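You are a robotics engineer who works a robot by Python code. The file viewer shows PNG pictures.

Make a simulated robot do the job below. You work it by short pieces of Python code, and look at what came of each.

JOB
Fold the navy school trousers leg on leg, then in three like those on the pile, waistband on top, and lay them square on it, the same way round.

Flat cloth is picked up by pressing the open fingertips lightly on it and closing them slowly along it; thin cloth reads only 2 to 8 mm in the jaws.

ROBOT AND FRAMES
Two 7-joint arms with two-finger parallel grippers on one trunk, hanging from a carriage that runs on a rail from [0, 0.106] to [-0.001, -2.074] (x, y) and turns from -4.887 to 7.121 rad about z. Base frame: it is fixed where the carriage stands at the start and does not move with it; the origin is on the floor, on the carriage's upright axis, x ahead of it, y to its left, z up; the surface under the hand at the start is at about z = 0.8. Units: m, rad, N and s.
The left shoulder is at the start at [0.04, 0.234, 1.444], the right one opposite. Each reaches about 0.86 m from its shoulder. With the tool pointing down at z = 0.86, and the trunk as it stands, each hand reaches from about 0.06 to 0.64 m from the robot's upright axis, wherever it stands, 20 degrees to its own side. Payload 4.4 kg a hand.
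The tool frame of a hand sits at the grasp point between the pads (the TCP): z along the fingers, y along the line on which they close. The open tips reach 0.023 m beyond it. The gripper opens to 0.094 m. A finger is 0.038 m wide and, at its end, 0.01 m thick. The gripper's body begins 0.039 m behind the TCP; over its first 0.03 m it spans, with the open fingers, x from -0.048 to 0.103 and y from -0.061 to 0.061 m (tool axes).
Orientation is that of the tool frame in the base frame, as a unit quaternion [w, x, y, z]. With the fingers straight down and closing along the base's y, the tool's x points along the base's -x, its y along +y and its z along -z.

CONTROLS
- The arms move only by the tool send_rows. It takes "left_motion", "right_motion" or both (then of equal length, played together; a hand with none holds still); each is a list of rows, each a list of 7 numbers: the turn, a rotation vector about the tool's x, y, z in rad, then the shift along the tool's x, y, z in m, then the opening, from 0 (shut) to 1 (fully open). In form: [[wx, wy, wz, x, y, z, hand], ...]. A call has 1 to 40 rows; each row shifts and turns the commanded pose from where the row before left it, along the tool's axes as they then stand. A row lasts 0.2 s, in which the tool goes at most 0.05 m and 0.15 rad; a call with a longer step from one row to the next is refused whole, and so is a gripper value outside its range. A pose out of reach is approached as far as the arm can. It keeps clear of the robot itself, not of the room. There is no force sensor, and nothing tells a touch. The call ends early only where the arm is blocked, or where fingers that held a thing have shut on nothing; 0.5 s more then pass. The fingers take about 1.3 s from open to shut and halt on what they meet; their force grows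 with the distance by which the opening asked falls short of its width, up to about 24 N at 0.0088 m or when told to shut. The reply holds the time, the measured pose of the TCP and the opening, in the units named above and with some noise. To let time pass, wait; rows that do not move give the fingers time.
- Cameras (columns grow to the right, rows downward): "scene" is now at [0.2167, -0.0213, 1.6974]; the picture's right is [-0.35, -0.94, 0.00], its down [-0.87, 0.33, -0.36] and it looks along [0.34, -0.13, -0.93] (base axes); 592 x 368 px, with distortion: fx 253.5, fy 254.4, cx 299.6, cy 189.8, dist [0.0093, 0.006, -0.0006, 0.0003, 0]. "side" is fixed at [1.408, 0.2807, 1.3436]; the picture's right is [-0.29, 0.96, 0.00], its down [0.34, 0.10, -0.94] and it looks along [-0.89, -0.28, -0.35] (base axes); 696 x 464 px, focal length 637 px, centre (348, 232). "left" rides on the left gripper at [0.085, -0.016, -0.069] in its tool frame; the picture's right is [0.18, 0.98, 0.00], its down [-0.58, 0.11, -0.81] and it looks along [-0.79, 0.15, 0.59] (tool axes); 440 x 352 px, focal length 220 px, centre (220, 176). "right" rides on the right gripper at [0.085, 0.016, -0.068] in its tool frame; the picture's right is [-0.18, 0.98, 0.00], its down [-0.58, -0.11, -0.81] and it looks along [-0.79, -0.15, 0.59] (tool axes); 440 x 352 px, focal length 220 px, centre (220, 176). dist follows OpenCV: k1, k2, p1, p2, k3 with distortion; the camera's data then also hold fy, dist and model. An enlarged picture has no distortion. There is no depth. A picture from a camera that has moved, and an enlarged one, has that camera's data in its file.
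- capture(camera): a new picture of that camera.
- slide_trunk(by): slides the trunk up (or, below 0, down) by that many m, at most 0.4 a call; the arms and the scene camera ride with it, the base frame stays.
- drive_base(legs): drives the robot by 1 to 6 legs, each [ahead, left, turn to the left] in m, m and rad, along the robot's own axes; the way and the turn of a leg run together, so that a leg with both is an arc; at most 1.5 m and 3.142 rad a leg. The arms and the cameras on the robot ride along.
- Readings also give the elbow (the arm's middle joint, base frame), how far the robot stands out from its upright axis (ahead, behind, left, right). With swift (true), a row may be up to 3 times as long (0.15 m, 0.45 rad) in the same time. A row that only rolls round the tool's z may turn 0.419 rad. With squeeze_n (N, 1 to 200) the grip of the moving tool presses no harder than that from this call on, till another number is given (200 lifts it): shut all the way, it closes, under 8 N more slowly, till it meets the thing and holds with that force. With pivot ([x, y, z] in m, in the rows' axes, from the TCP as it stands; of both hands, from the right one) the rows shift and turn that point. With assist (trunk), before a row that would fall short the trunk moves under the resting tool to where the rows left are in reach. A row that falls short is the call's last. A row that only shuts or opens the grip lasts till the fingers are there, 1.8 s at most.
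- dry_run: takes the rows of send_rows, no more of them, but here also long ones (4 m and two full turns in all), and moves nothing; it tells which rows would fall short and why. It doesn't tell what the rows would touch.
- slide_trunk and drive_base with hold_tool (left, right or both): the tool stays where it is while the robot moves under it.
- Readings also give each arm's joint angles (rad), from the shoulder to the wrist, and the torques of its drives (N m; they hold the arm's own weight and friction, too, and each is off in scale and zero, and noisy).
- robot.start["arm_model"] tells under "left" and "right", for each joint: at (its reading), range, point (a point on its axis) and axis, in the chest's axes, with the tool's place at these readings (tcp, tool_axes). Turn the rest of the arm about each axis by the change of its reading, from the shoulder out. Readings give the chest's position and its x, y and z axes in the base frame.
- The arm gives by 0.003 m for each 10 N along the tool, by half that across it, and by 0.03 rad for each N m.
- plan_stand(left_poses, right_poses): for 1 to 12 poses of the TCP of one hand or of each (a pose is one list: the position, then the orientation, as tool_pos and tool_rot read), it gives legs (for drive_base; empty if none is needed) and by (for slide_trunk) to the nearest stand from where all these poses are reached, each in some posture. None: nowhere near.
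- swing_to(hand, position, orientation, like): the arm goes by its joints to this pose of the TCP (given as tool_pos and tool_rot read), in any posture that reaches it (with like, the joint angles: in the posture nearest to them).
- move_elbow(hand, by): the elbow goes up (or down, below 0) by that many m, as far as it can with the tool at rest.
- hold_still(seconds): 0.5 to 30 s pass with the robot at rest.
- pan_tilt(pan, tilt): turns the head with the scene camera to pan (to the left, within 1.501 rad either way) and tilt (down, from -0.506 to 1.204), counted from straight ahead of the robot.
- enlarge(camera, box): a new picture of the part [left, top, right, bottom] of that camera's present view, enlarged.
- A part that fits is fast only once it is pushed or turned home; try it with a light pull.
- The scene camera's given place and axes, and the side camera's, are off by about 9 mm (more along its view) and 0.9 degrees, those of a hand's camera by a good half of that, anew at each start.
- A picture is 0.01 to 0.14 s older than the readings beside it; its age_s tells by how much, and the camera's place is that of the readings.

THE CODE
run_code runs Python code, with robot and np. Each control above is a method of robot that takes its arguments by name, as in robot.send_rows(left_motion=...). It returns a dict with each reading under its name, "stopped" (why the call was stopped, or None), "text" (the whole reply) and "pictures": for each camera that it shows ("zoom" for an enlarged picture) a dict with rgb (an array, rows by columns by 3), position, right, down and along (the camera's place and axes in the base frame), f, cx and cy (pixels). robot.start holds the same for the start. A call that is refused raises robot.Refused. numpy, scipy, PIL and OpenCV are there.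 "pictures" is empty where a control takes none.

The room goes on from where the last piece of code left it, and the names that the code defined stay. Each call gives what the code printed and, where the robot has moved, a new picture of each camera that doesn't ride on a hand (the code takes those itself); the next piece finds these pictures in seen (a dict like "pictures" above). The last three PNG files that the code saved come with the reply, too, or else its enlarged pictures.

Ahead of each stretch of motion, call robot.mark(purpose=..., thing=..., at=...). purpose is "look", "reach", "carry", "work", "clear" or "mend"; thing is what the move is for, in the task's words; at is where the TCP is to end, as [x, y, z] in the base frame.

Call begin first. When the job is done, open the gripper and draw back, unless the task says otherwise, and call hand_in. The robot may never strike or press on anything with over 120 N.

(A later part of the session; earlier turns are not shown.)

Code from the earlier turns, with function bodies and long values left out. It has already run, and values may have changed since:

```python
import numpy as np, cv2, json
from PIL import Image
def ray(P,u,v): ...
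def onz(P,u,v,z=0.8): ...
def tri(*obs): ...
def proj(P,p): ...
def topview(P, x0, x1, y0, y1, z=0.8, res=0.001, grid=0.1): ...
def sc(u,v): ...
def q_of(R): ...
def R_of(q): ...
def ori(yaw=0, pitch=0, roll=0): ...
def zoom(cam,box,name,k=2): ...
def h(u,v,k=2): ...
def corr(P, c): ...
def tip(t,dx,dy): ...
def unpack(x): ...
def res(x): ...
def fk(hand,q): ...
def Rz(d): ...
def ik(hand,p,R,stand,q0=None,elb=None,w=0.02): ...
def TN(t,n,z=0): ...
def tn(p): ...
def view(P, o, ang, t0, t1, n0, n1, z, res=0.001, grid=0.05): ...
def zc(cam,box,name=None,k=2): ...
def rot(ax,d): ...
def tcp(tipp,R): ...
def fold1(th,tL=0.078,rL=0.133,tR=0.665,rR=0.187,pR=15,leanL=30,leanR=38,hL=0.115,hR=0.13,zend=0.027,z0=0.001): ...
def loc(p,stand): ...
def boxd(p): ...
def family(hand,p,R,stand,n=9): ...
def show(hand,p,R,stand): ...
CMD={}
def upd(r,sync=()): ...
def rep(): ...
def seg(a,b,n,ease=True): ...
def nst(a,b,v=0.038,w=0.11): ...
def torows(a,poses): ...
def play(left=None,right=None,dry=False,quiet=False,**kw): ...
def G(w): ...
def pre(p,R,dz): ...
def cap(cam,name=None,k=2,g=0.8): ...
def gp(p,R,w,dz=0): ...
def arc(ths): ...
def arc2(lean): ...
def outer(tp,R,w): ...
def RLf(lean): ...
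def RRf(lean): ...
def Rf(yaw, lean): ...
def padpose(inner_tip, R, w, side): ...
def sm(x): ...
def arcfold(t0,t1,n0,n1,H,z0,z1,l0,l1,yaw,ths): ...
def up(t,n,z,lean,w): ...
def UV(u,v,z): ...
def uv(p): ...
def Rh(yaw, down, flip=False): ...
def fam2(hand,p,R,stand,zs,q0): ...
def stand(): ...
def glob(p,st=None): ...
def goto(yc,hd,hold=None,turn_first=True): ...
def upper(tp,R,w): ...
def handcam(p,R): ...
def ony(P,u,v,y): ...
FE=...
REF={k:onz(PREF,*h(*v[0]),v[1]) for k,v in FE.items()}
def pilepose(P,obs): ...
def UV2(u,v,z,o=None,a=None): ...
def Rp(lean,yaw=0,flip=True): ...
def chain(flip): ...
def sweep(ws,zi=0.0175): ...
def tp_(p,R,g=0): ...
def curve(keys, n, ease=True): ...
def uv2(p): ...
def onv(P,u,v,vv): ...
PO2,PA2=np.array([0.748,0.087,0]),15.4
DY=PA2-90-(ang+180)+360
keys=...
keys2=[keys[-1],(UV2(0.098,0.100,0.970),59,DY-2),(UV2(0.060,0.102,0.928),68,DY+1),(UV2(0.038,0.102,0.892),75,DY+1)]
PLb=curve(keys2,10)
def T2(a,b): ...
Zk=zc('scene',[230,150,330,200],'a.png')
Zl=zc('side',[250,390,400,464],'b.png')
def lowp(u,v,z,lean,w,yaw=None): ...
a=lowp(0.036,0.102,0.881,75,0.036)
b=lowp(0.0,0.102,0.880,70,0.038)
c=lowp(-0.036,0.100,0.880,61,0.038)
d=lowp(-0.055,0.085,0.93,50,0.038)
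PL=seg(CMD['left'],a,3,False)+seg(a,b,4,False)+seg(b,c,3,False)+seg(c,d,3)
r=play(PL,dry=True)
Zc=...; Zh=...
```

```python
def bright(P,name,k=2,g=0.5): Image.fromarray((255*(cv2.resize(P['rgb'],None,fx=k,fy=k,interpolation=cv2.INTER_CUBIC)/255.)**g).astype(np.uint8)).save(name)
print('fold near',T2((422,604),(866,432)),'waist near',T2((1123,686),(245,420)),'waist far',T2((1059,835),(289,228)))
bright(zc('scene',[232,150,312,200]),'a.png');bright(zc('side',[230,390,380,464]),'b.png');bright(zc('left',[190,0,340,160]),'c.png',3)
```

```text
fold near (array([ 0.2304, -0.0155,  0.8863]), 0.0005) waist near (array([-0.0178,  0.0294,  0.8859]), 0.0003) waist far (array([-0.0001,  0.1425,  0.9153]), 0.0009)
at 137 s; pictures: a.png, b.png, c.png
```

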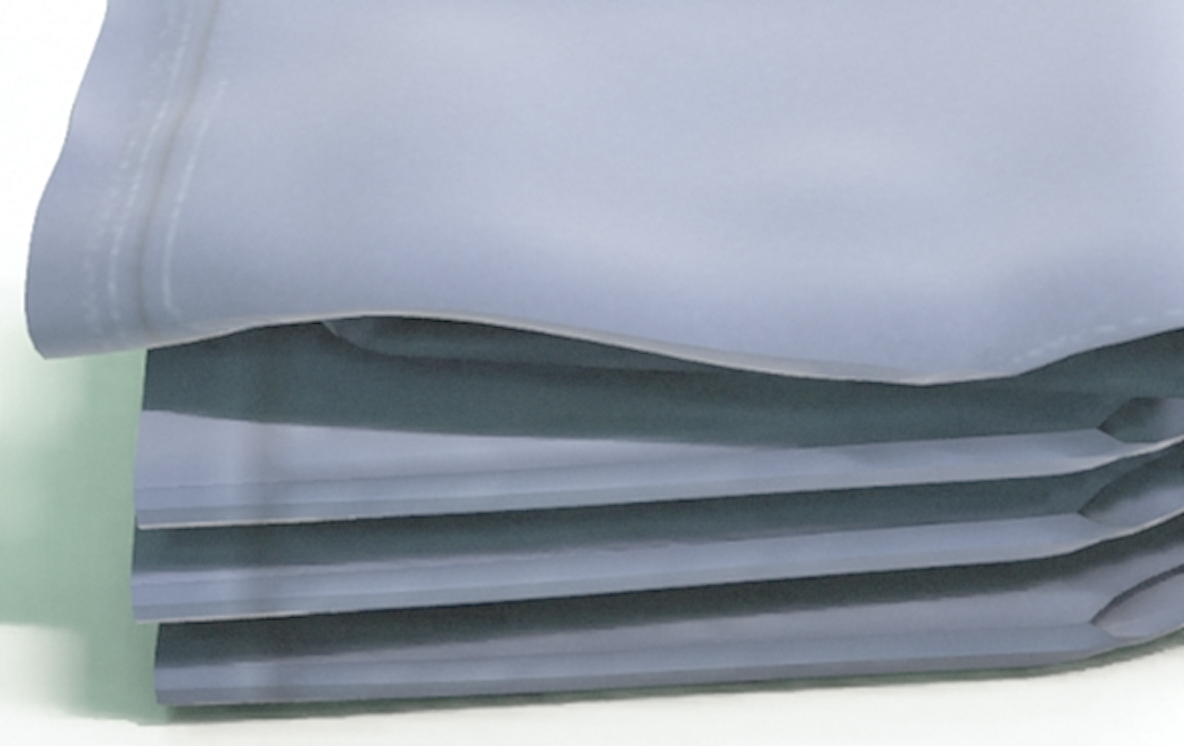

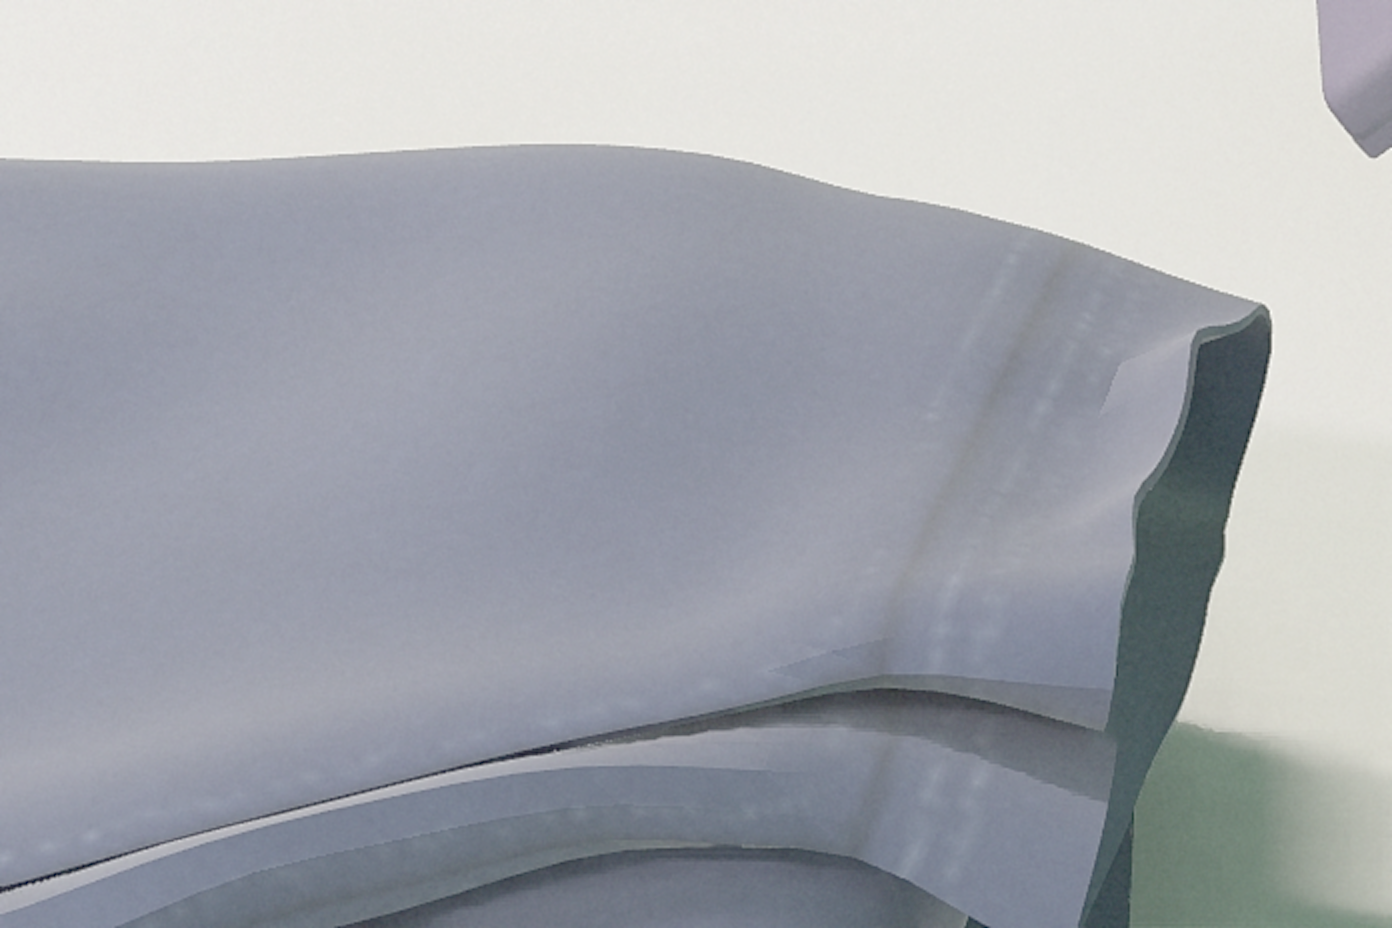

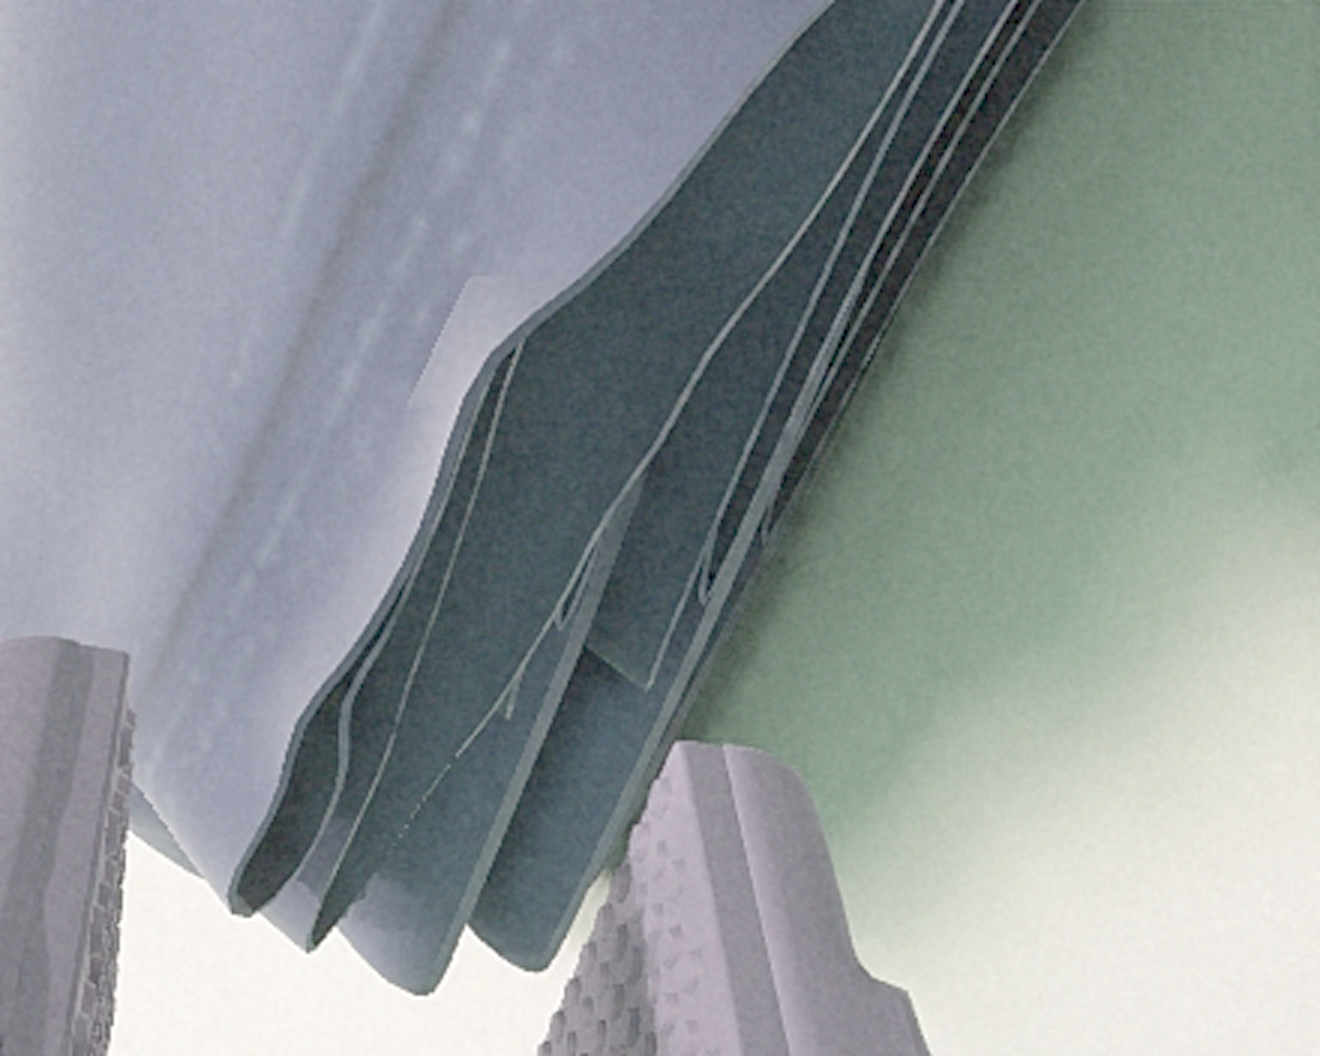

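```python
Rmid=ori(-25)
mid=[UV2(-0.01,-0.005,1.02),Rmid,1.0]
lk=[UV2(0.03,-0.055,0.858),Rh(PA2,28,True),G(0.06)]
mid2=[UV2(0.02,-0.06,0.93),Rh(PA2-10,55,True),1.0]
PL1=seg(CMD['left'],mid,10);PL2=seg(mid,mid2,8,False)+seg(mid2,lk,5)
r=play(PL1+PL2,dry=True)
if 'every row' in r['text']:
    robot.mark(purpose='reach',thing='near edge of the folded navy trousers, to square them',at=[float(x) for x in lk[0]])
    play(PL1);Lt=cap('left','a.png',k=3,g=0.6)
```

```text
DRY: every row is in reach
left [0.7407 0.0933 1.0201] err [ 0.0002 -0.002   0.0001] 0.2 gap 0.0937 elb [0.463, 0.261, 1.142] q [0.998, 2.325, -1.045, 1.552, 1.951, -1.66, 0.199] tq [-7.23, 9.0, 7.8, -2.17, -0.02, 0.03, 0.04]
right [ 0.0784 -0.6529  0.9018] err [ 0.0004 -0.0017  0.0007] 0.1 gap 0.0925 elb [-0.209, -0.51, 0.999] q [1.548, 0.353, -1.34, 1.288, 1.484, -1.778, 0.922] tq [24.98, -0.82, 9.03, 2.81, 0.13, -0.06, 0.0]
t 139.0 base [0.0004, -0.0275, -1.29] chest [0.0004, -0.0304, 1.0007] out [0.67, 0.23, 0.8, 0.41] stopped None
at 139 s; pictures: scene, side, a.png
```

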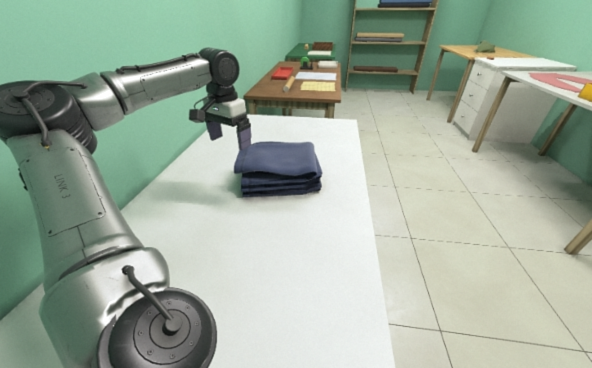

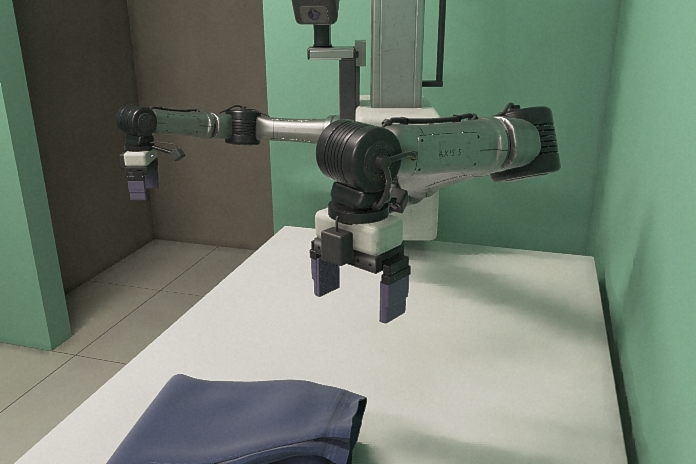

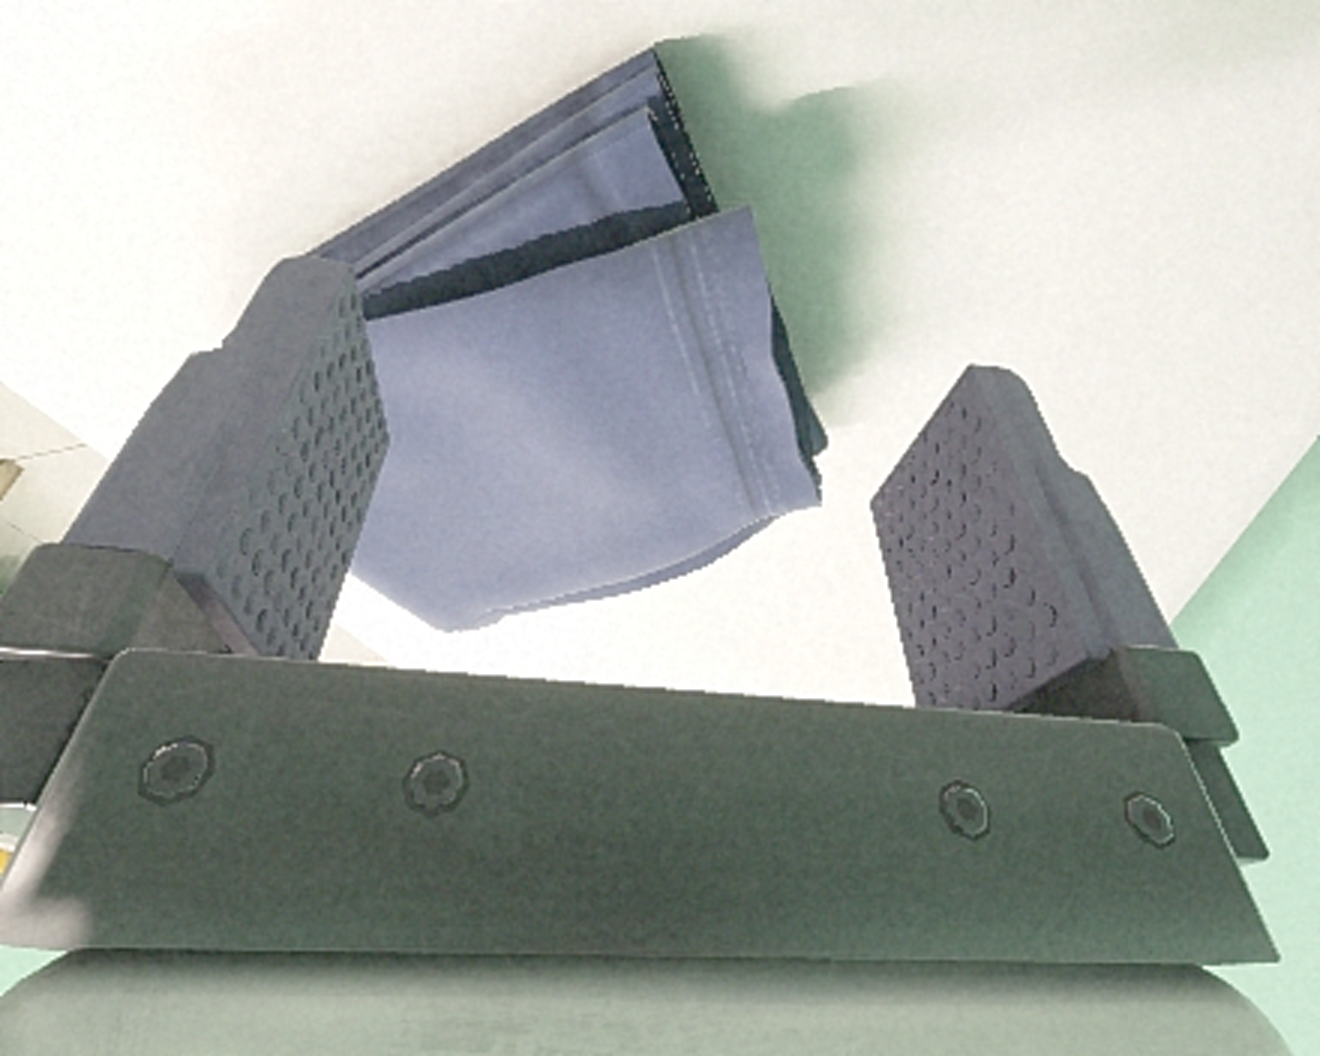

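```python
print('fold far',uv2(tri((Lt,*h(450,630,3)),(Zc,*h(825,203)))[0]))
play(PL2);Lc=cap('left','a.png',k=3,g=0.55)
bright(zc('left',[180,0,380,160]),'b.png',3,0.5)
```

```text
fold far [0.25   0.1827 0.8911]
left [0.7035 0.0411 0.8581] err [ 0.0006 -0.0024  0.0001] 0.3 gap 0.0597 elb [0.469, 0.282, 1.075] q [1.211, 2.285, -1.684, 2.334, 0.361, -1.401, 0.415] tq [-7.6, 4.83, 7.23, 0.45, -0.57, -0.34, -0.07]
right [ 0.0781 -0.6528  0.9018] err [ 0.0001 -0.0016  0.0007] 0.1 gap 0.0925 elb [-0.209, -0.51, 1.0] q [1.548, 0.353, -1.34, 1.288, 1.484, -1.778, 0.922] tq [24.94, -0.78, 8.92, 2.57, 0.05, -0.02, -0.01]
t 142.0 base [0.0004, -0.0275, -1.29] chest [0.0002, -0.0304, 1.0008] out [0.67, 0.25, 0.74, 0.41] stopped None
at 142 s; pictures: scene, side, a.png, b.png
```

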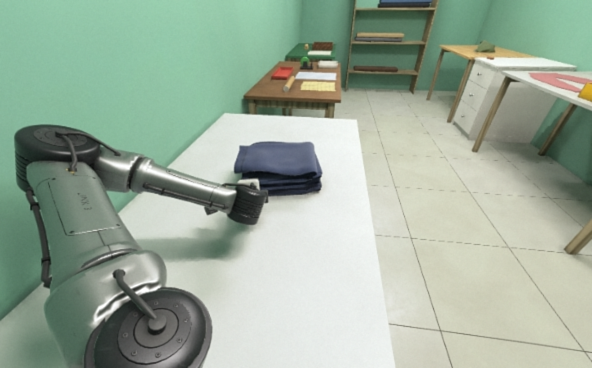

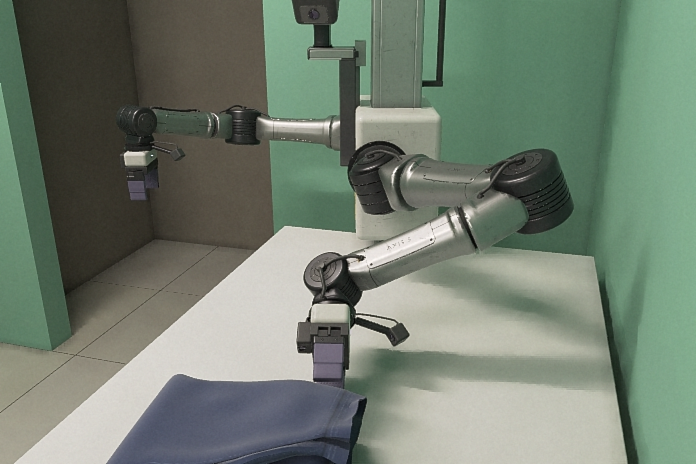

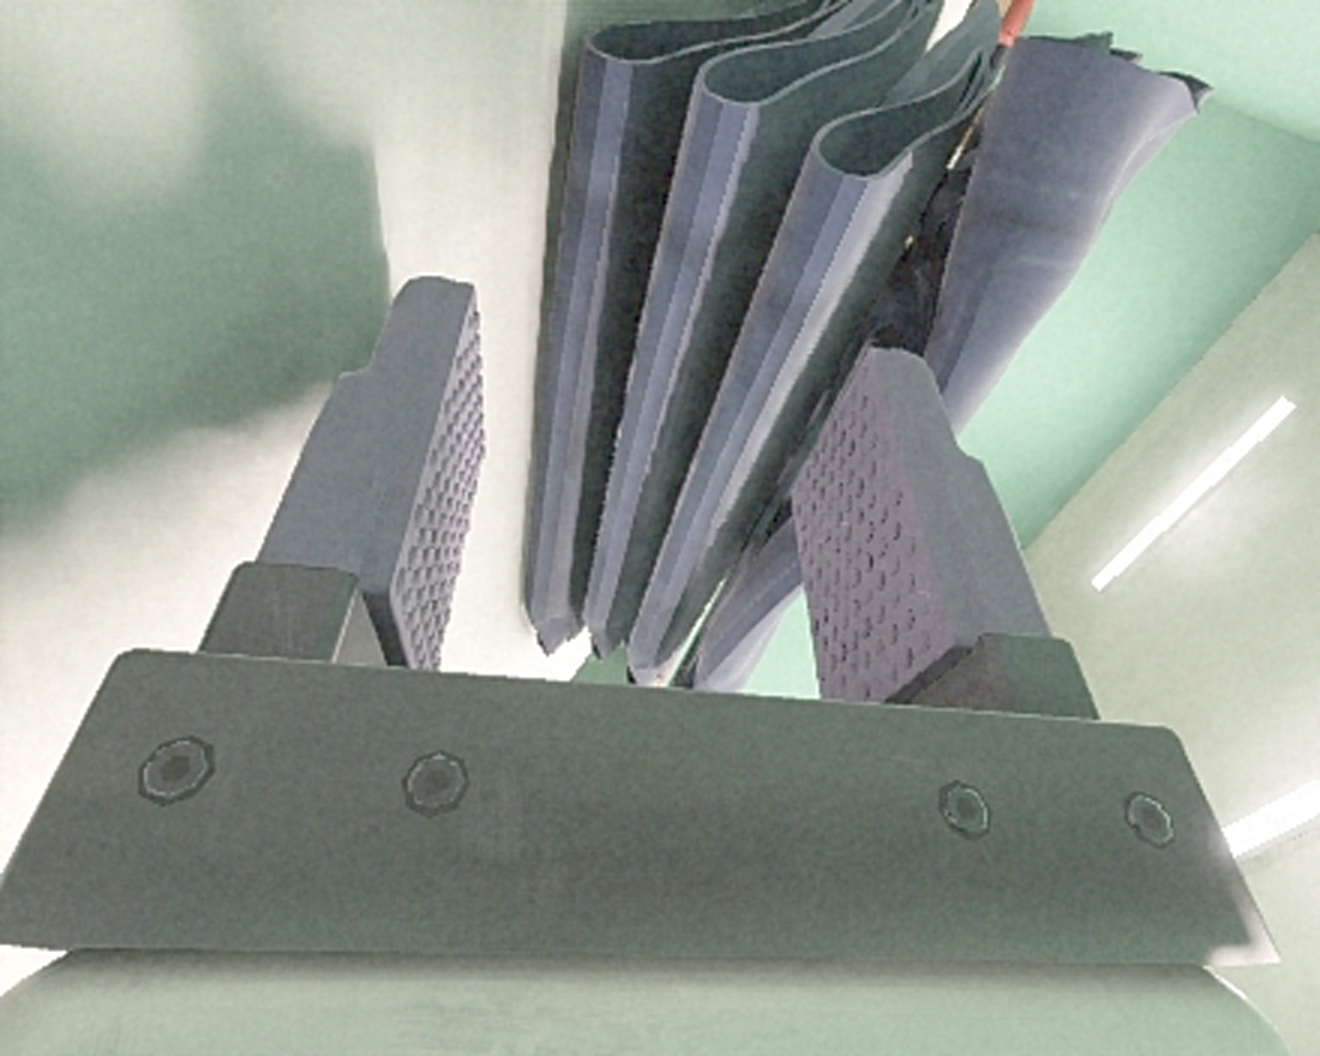

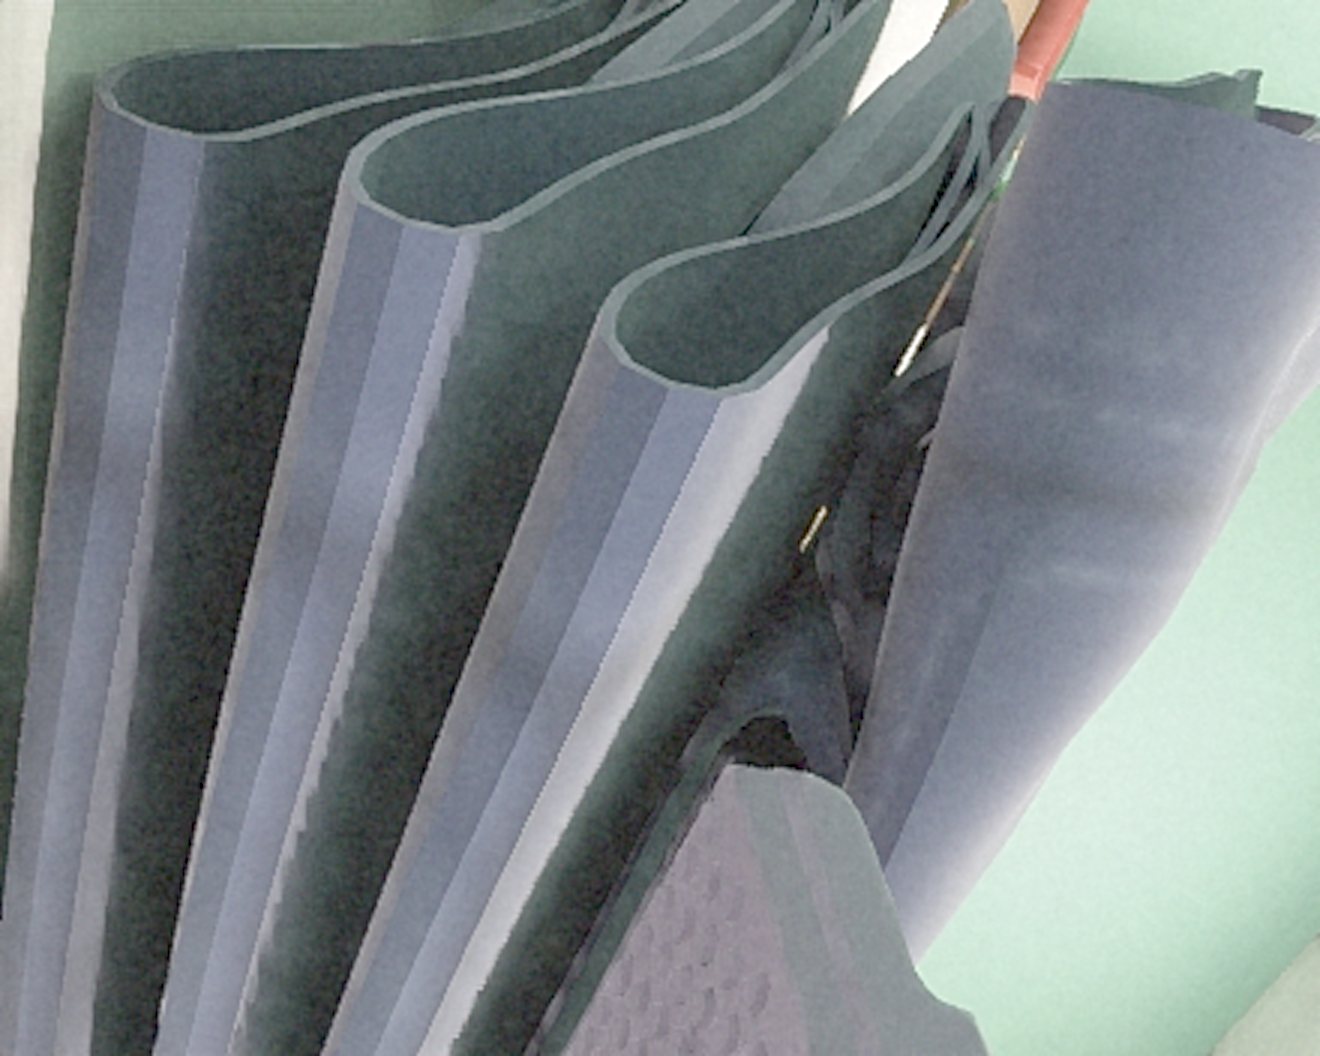

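```python
a=[UV2(0.04,-0.04,0.852),Rh(PA2,24,True),0.0]
play(seg(CMD['left'],a,6,False));Lc=cap('left','a.png',k=3,g=0.5)
z=zc('left',[240,20,400,148]);im=cv2.resize(z['rgb'],None,fx=3,fy=3,interpolation=cv2.INTER_CUBIC)
acc=np.mean([zc('left',[240,20,400,148])['rgb'].astype(float) for _ in range(6)],0)
Image.fromarray(np.rot90((255*np.clip(cv2.resize(acc,None,fx=3,fy=3,interpolation=cv2.INTER_CUBIC)/200.,0,1)**0.5).astype(np.uint8))).save('b.png')
```

```text
left [0.7209 0.036  0.8523] err [ 0.0008 -0.0018  0.0003] 0.4 gap 0.0 elb [0.484, 0.272, 1.069] q [1.21, 2.234, -1.716, 2.281, 0.281, -1.417, 0.452] tq [-5.8, 4.78, 7.22, 0.12, -0.58, -0.35, -0.08]
right [ 0.0783 -0.6527  0.9017] err [ 0.0003 -0.0015  0.0006] 0.1 gap 0.0925 elb [-0.209, -0.51, 1.0] q [1.548, 0.353, -1.34, 1.288, 1.484, -1.778, 0.922] tq [24.91, -0.93, 9.26, 2.6, 0.11, -0.13, 0.01]
t 143.7 base [0.0004, -0.0275, -1.29] chest [0.0004, -0.0303, 1.0008] out [0.67, 0.23, 0.74, 0.41] stopped None
at 144 s; pictures: scene, side, a.png, b.png
```

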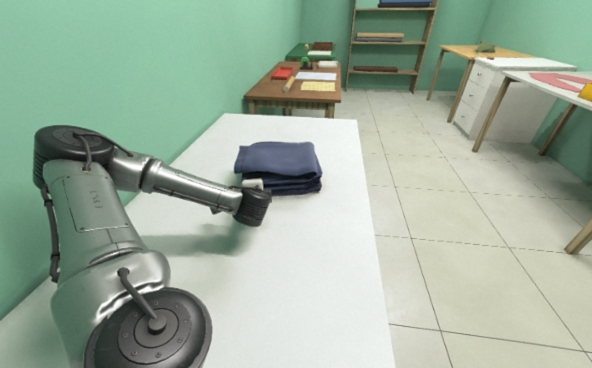

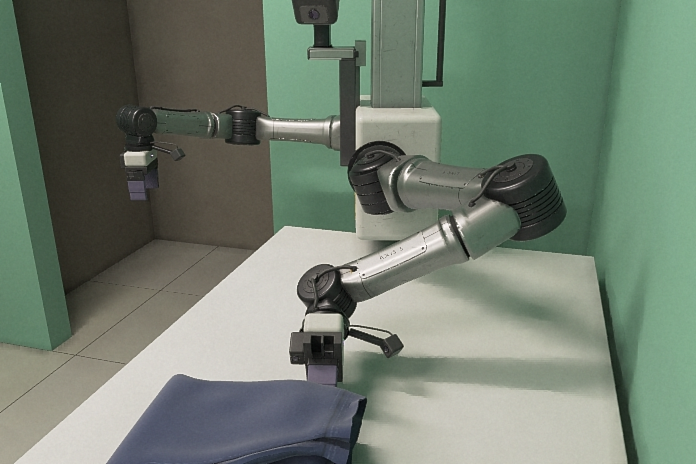

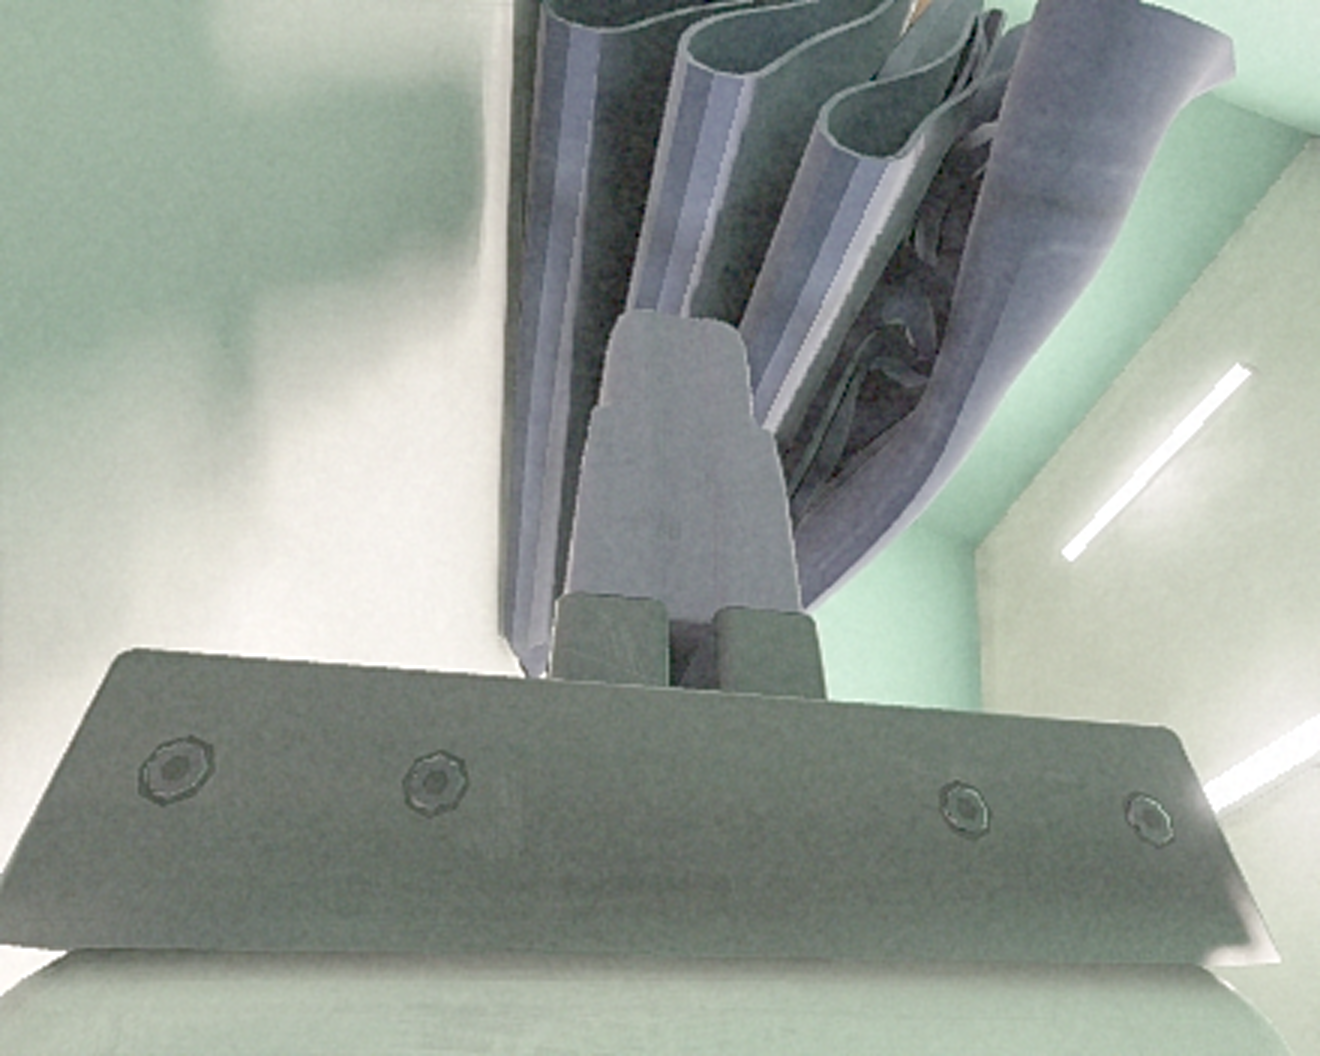

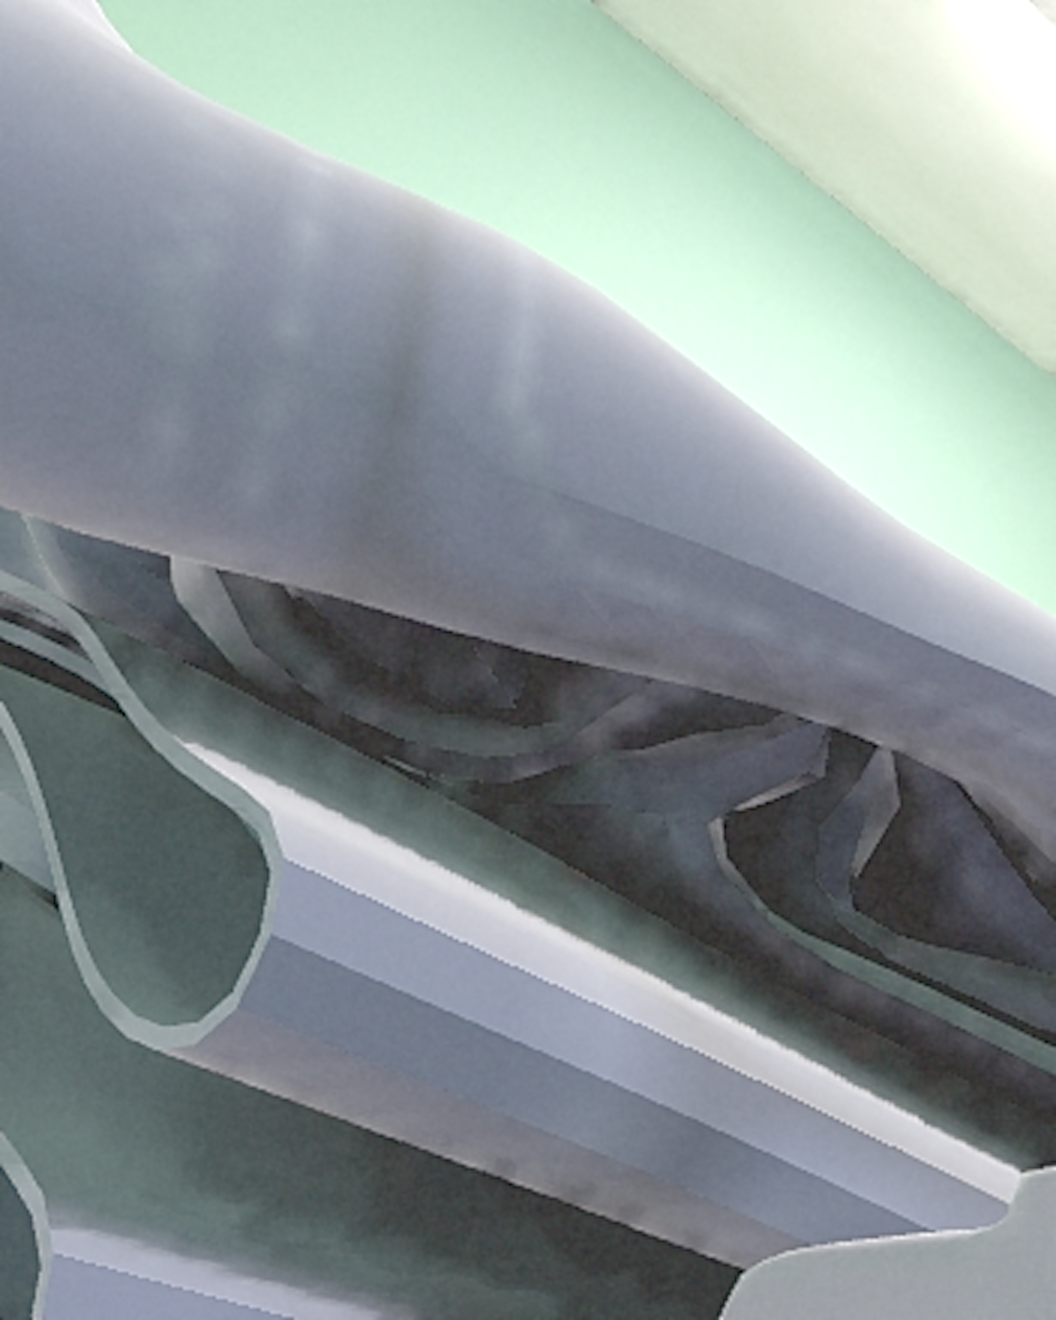

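```python
rep()
```

```text
left [0.7209 0.036  0.8523] err [ 0.0008 -0.0018  0.0003] 0.4 gap 0.0 elb [0.484, 0.272, 1.069] q [1.21, 2.234, -1.716, 2.281, 0.281, -1.417, 0.452] tq [-5.8, 4.78, 7.22, 0.12, -0.58, -0.35, -0.08]
right [ 0.0783 -0.6527  0.9017] err [ 0.0003 -0.0015  0.0006] 0.1 gap 0.0925 elb [-0.209, -0.51, 1.0] q [1.548, 0.353, -1.34, 1.288, 1.484, -1.778, 0.922] tq [24.91, -0.93, 9.26, 2.6, 0.11, -0.13, 0.01]
t 143.7 base [0.0004, -0.0275, -1.29] chest [0.0004, -0.0303, 1.0008] out [0.67, 0.23, 0.74, 0.41] stopped None
at 144 s; pictures: none, as the robot has not moved
```

```python
Ps=cap('side','s.png',2);Pc=cap('scene','c.png',2)
def boxof(P,pts,m=10):
    uvp=proj(P,np.array(pts));a=uvp.min(0)-m;b=uvp.max(0)+m;return [int(a[0]),int(a[1]),int(b[0]),int(b[1])]
pts=[UV2(u,v,z) for u in(-0.03,0.28) for v in (-0.04,0.24) for z in (0.8,0.93)]
print(boxof(Ps,pts),boxof(Pc,pts))
print(FE,REF)
```

```text
[26, 325, 391, 613] [214, 115, 345, 217]
{'crotch': ((818, 487), 0.855), 'nearR': ((945, 452), 0.859), 'hem': ((688, 297), 0.8535), 'waistfar': ((294, 367), 0.864), 'botcrotch': ((810, 602), 0.808)} {'crotch': array([ 1.1393, -0.056 ,  0.855 ]), 'nearR': array([ 1.1705, -0.104 ,  0.859 ]), 'hem': array([1.3414, 0.0178, 0.8535]), 'waistfar': array([1.2097, 0.1684, 0.864 ]), 'botcrotch': array([ 1.1345, -0.0552,  0.808 ])}
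at 144 s; pictures: s.png, c.png
```

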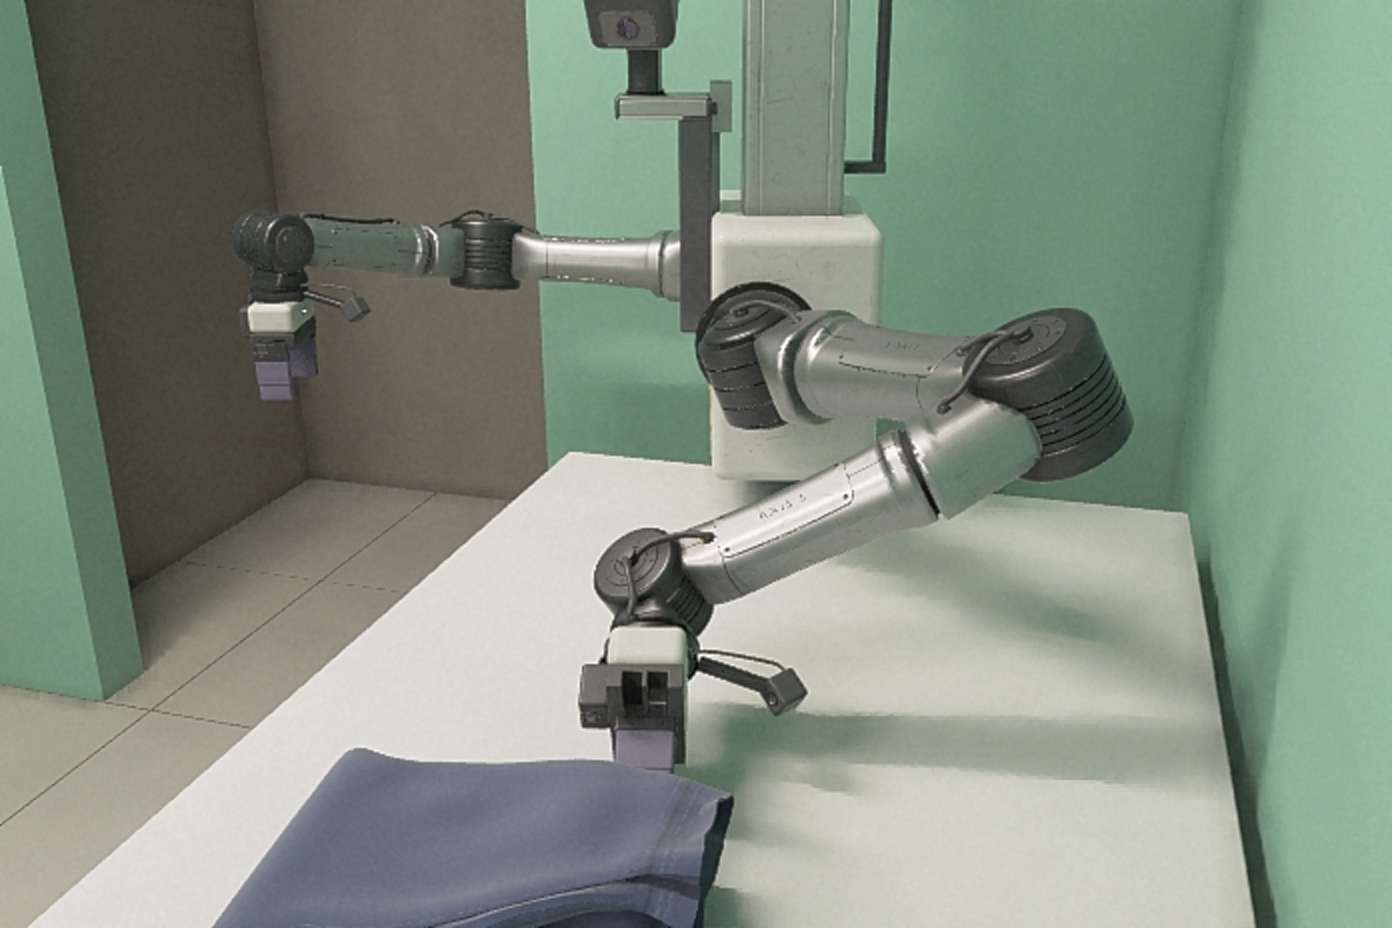

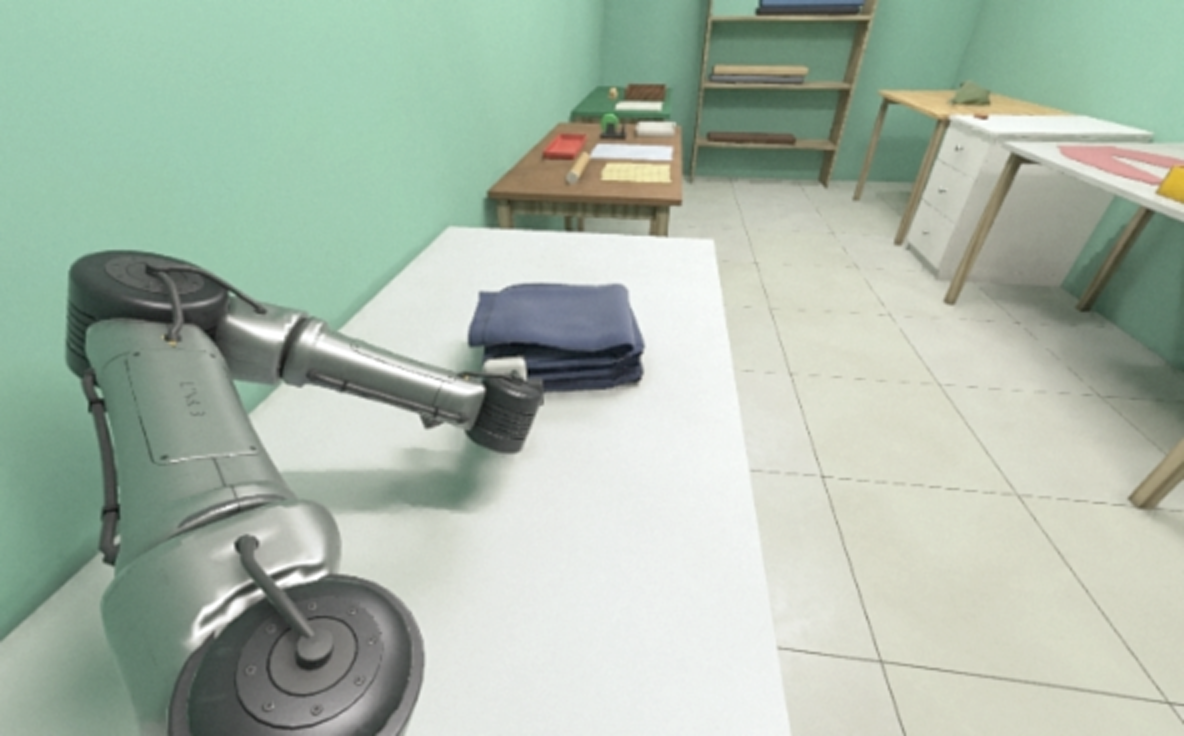

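```python
Zc=zc('scene',[225,128,335,202],'zc.png',2);bright(Zc,'zc.png',2,0.6)
Zh=zc('side',[90,340,390,464],'zh.png',2);bright(Zh,'zh.png',2,0.7)
PL=cap('left','l.png',3,0.6)
```

```text
at 144 s; pictures: zc.png, zh.png, l.png
```

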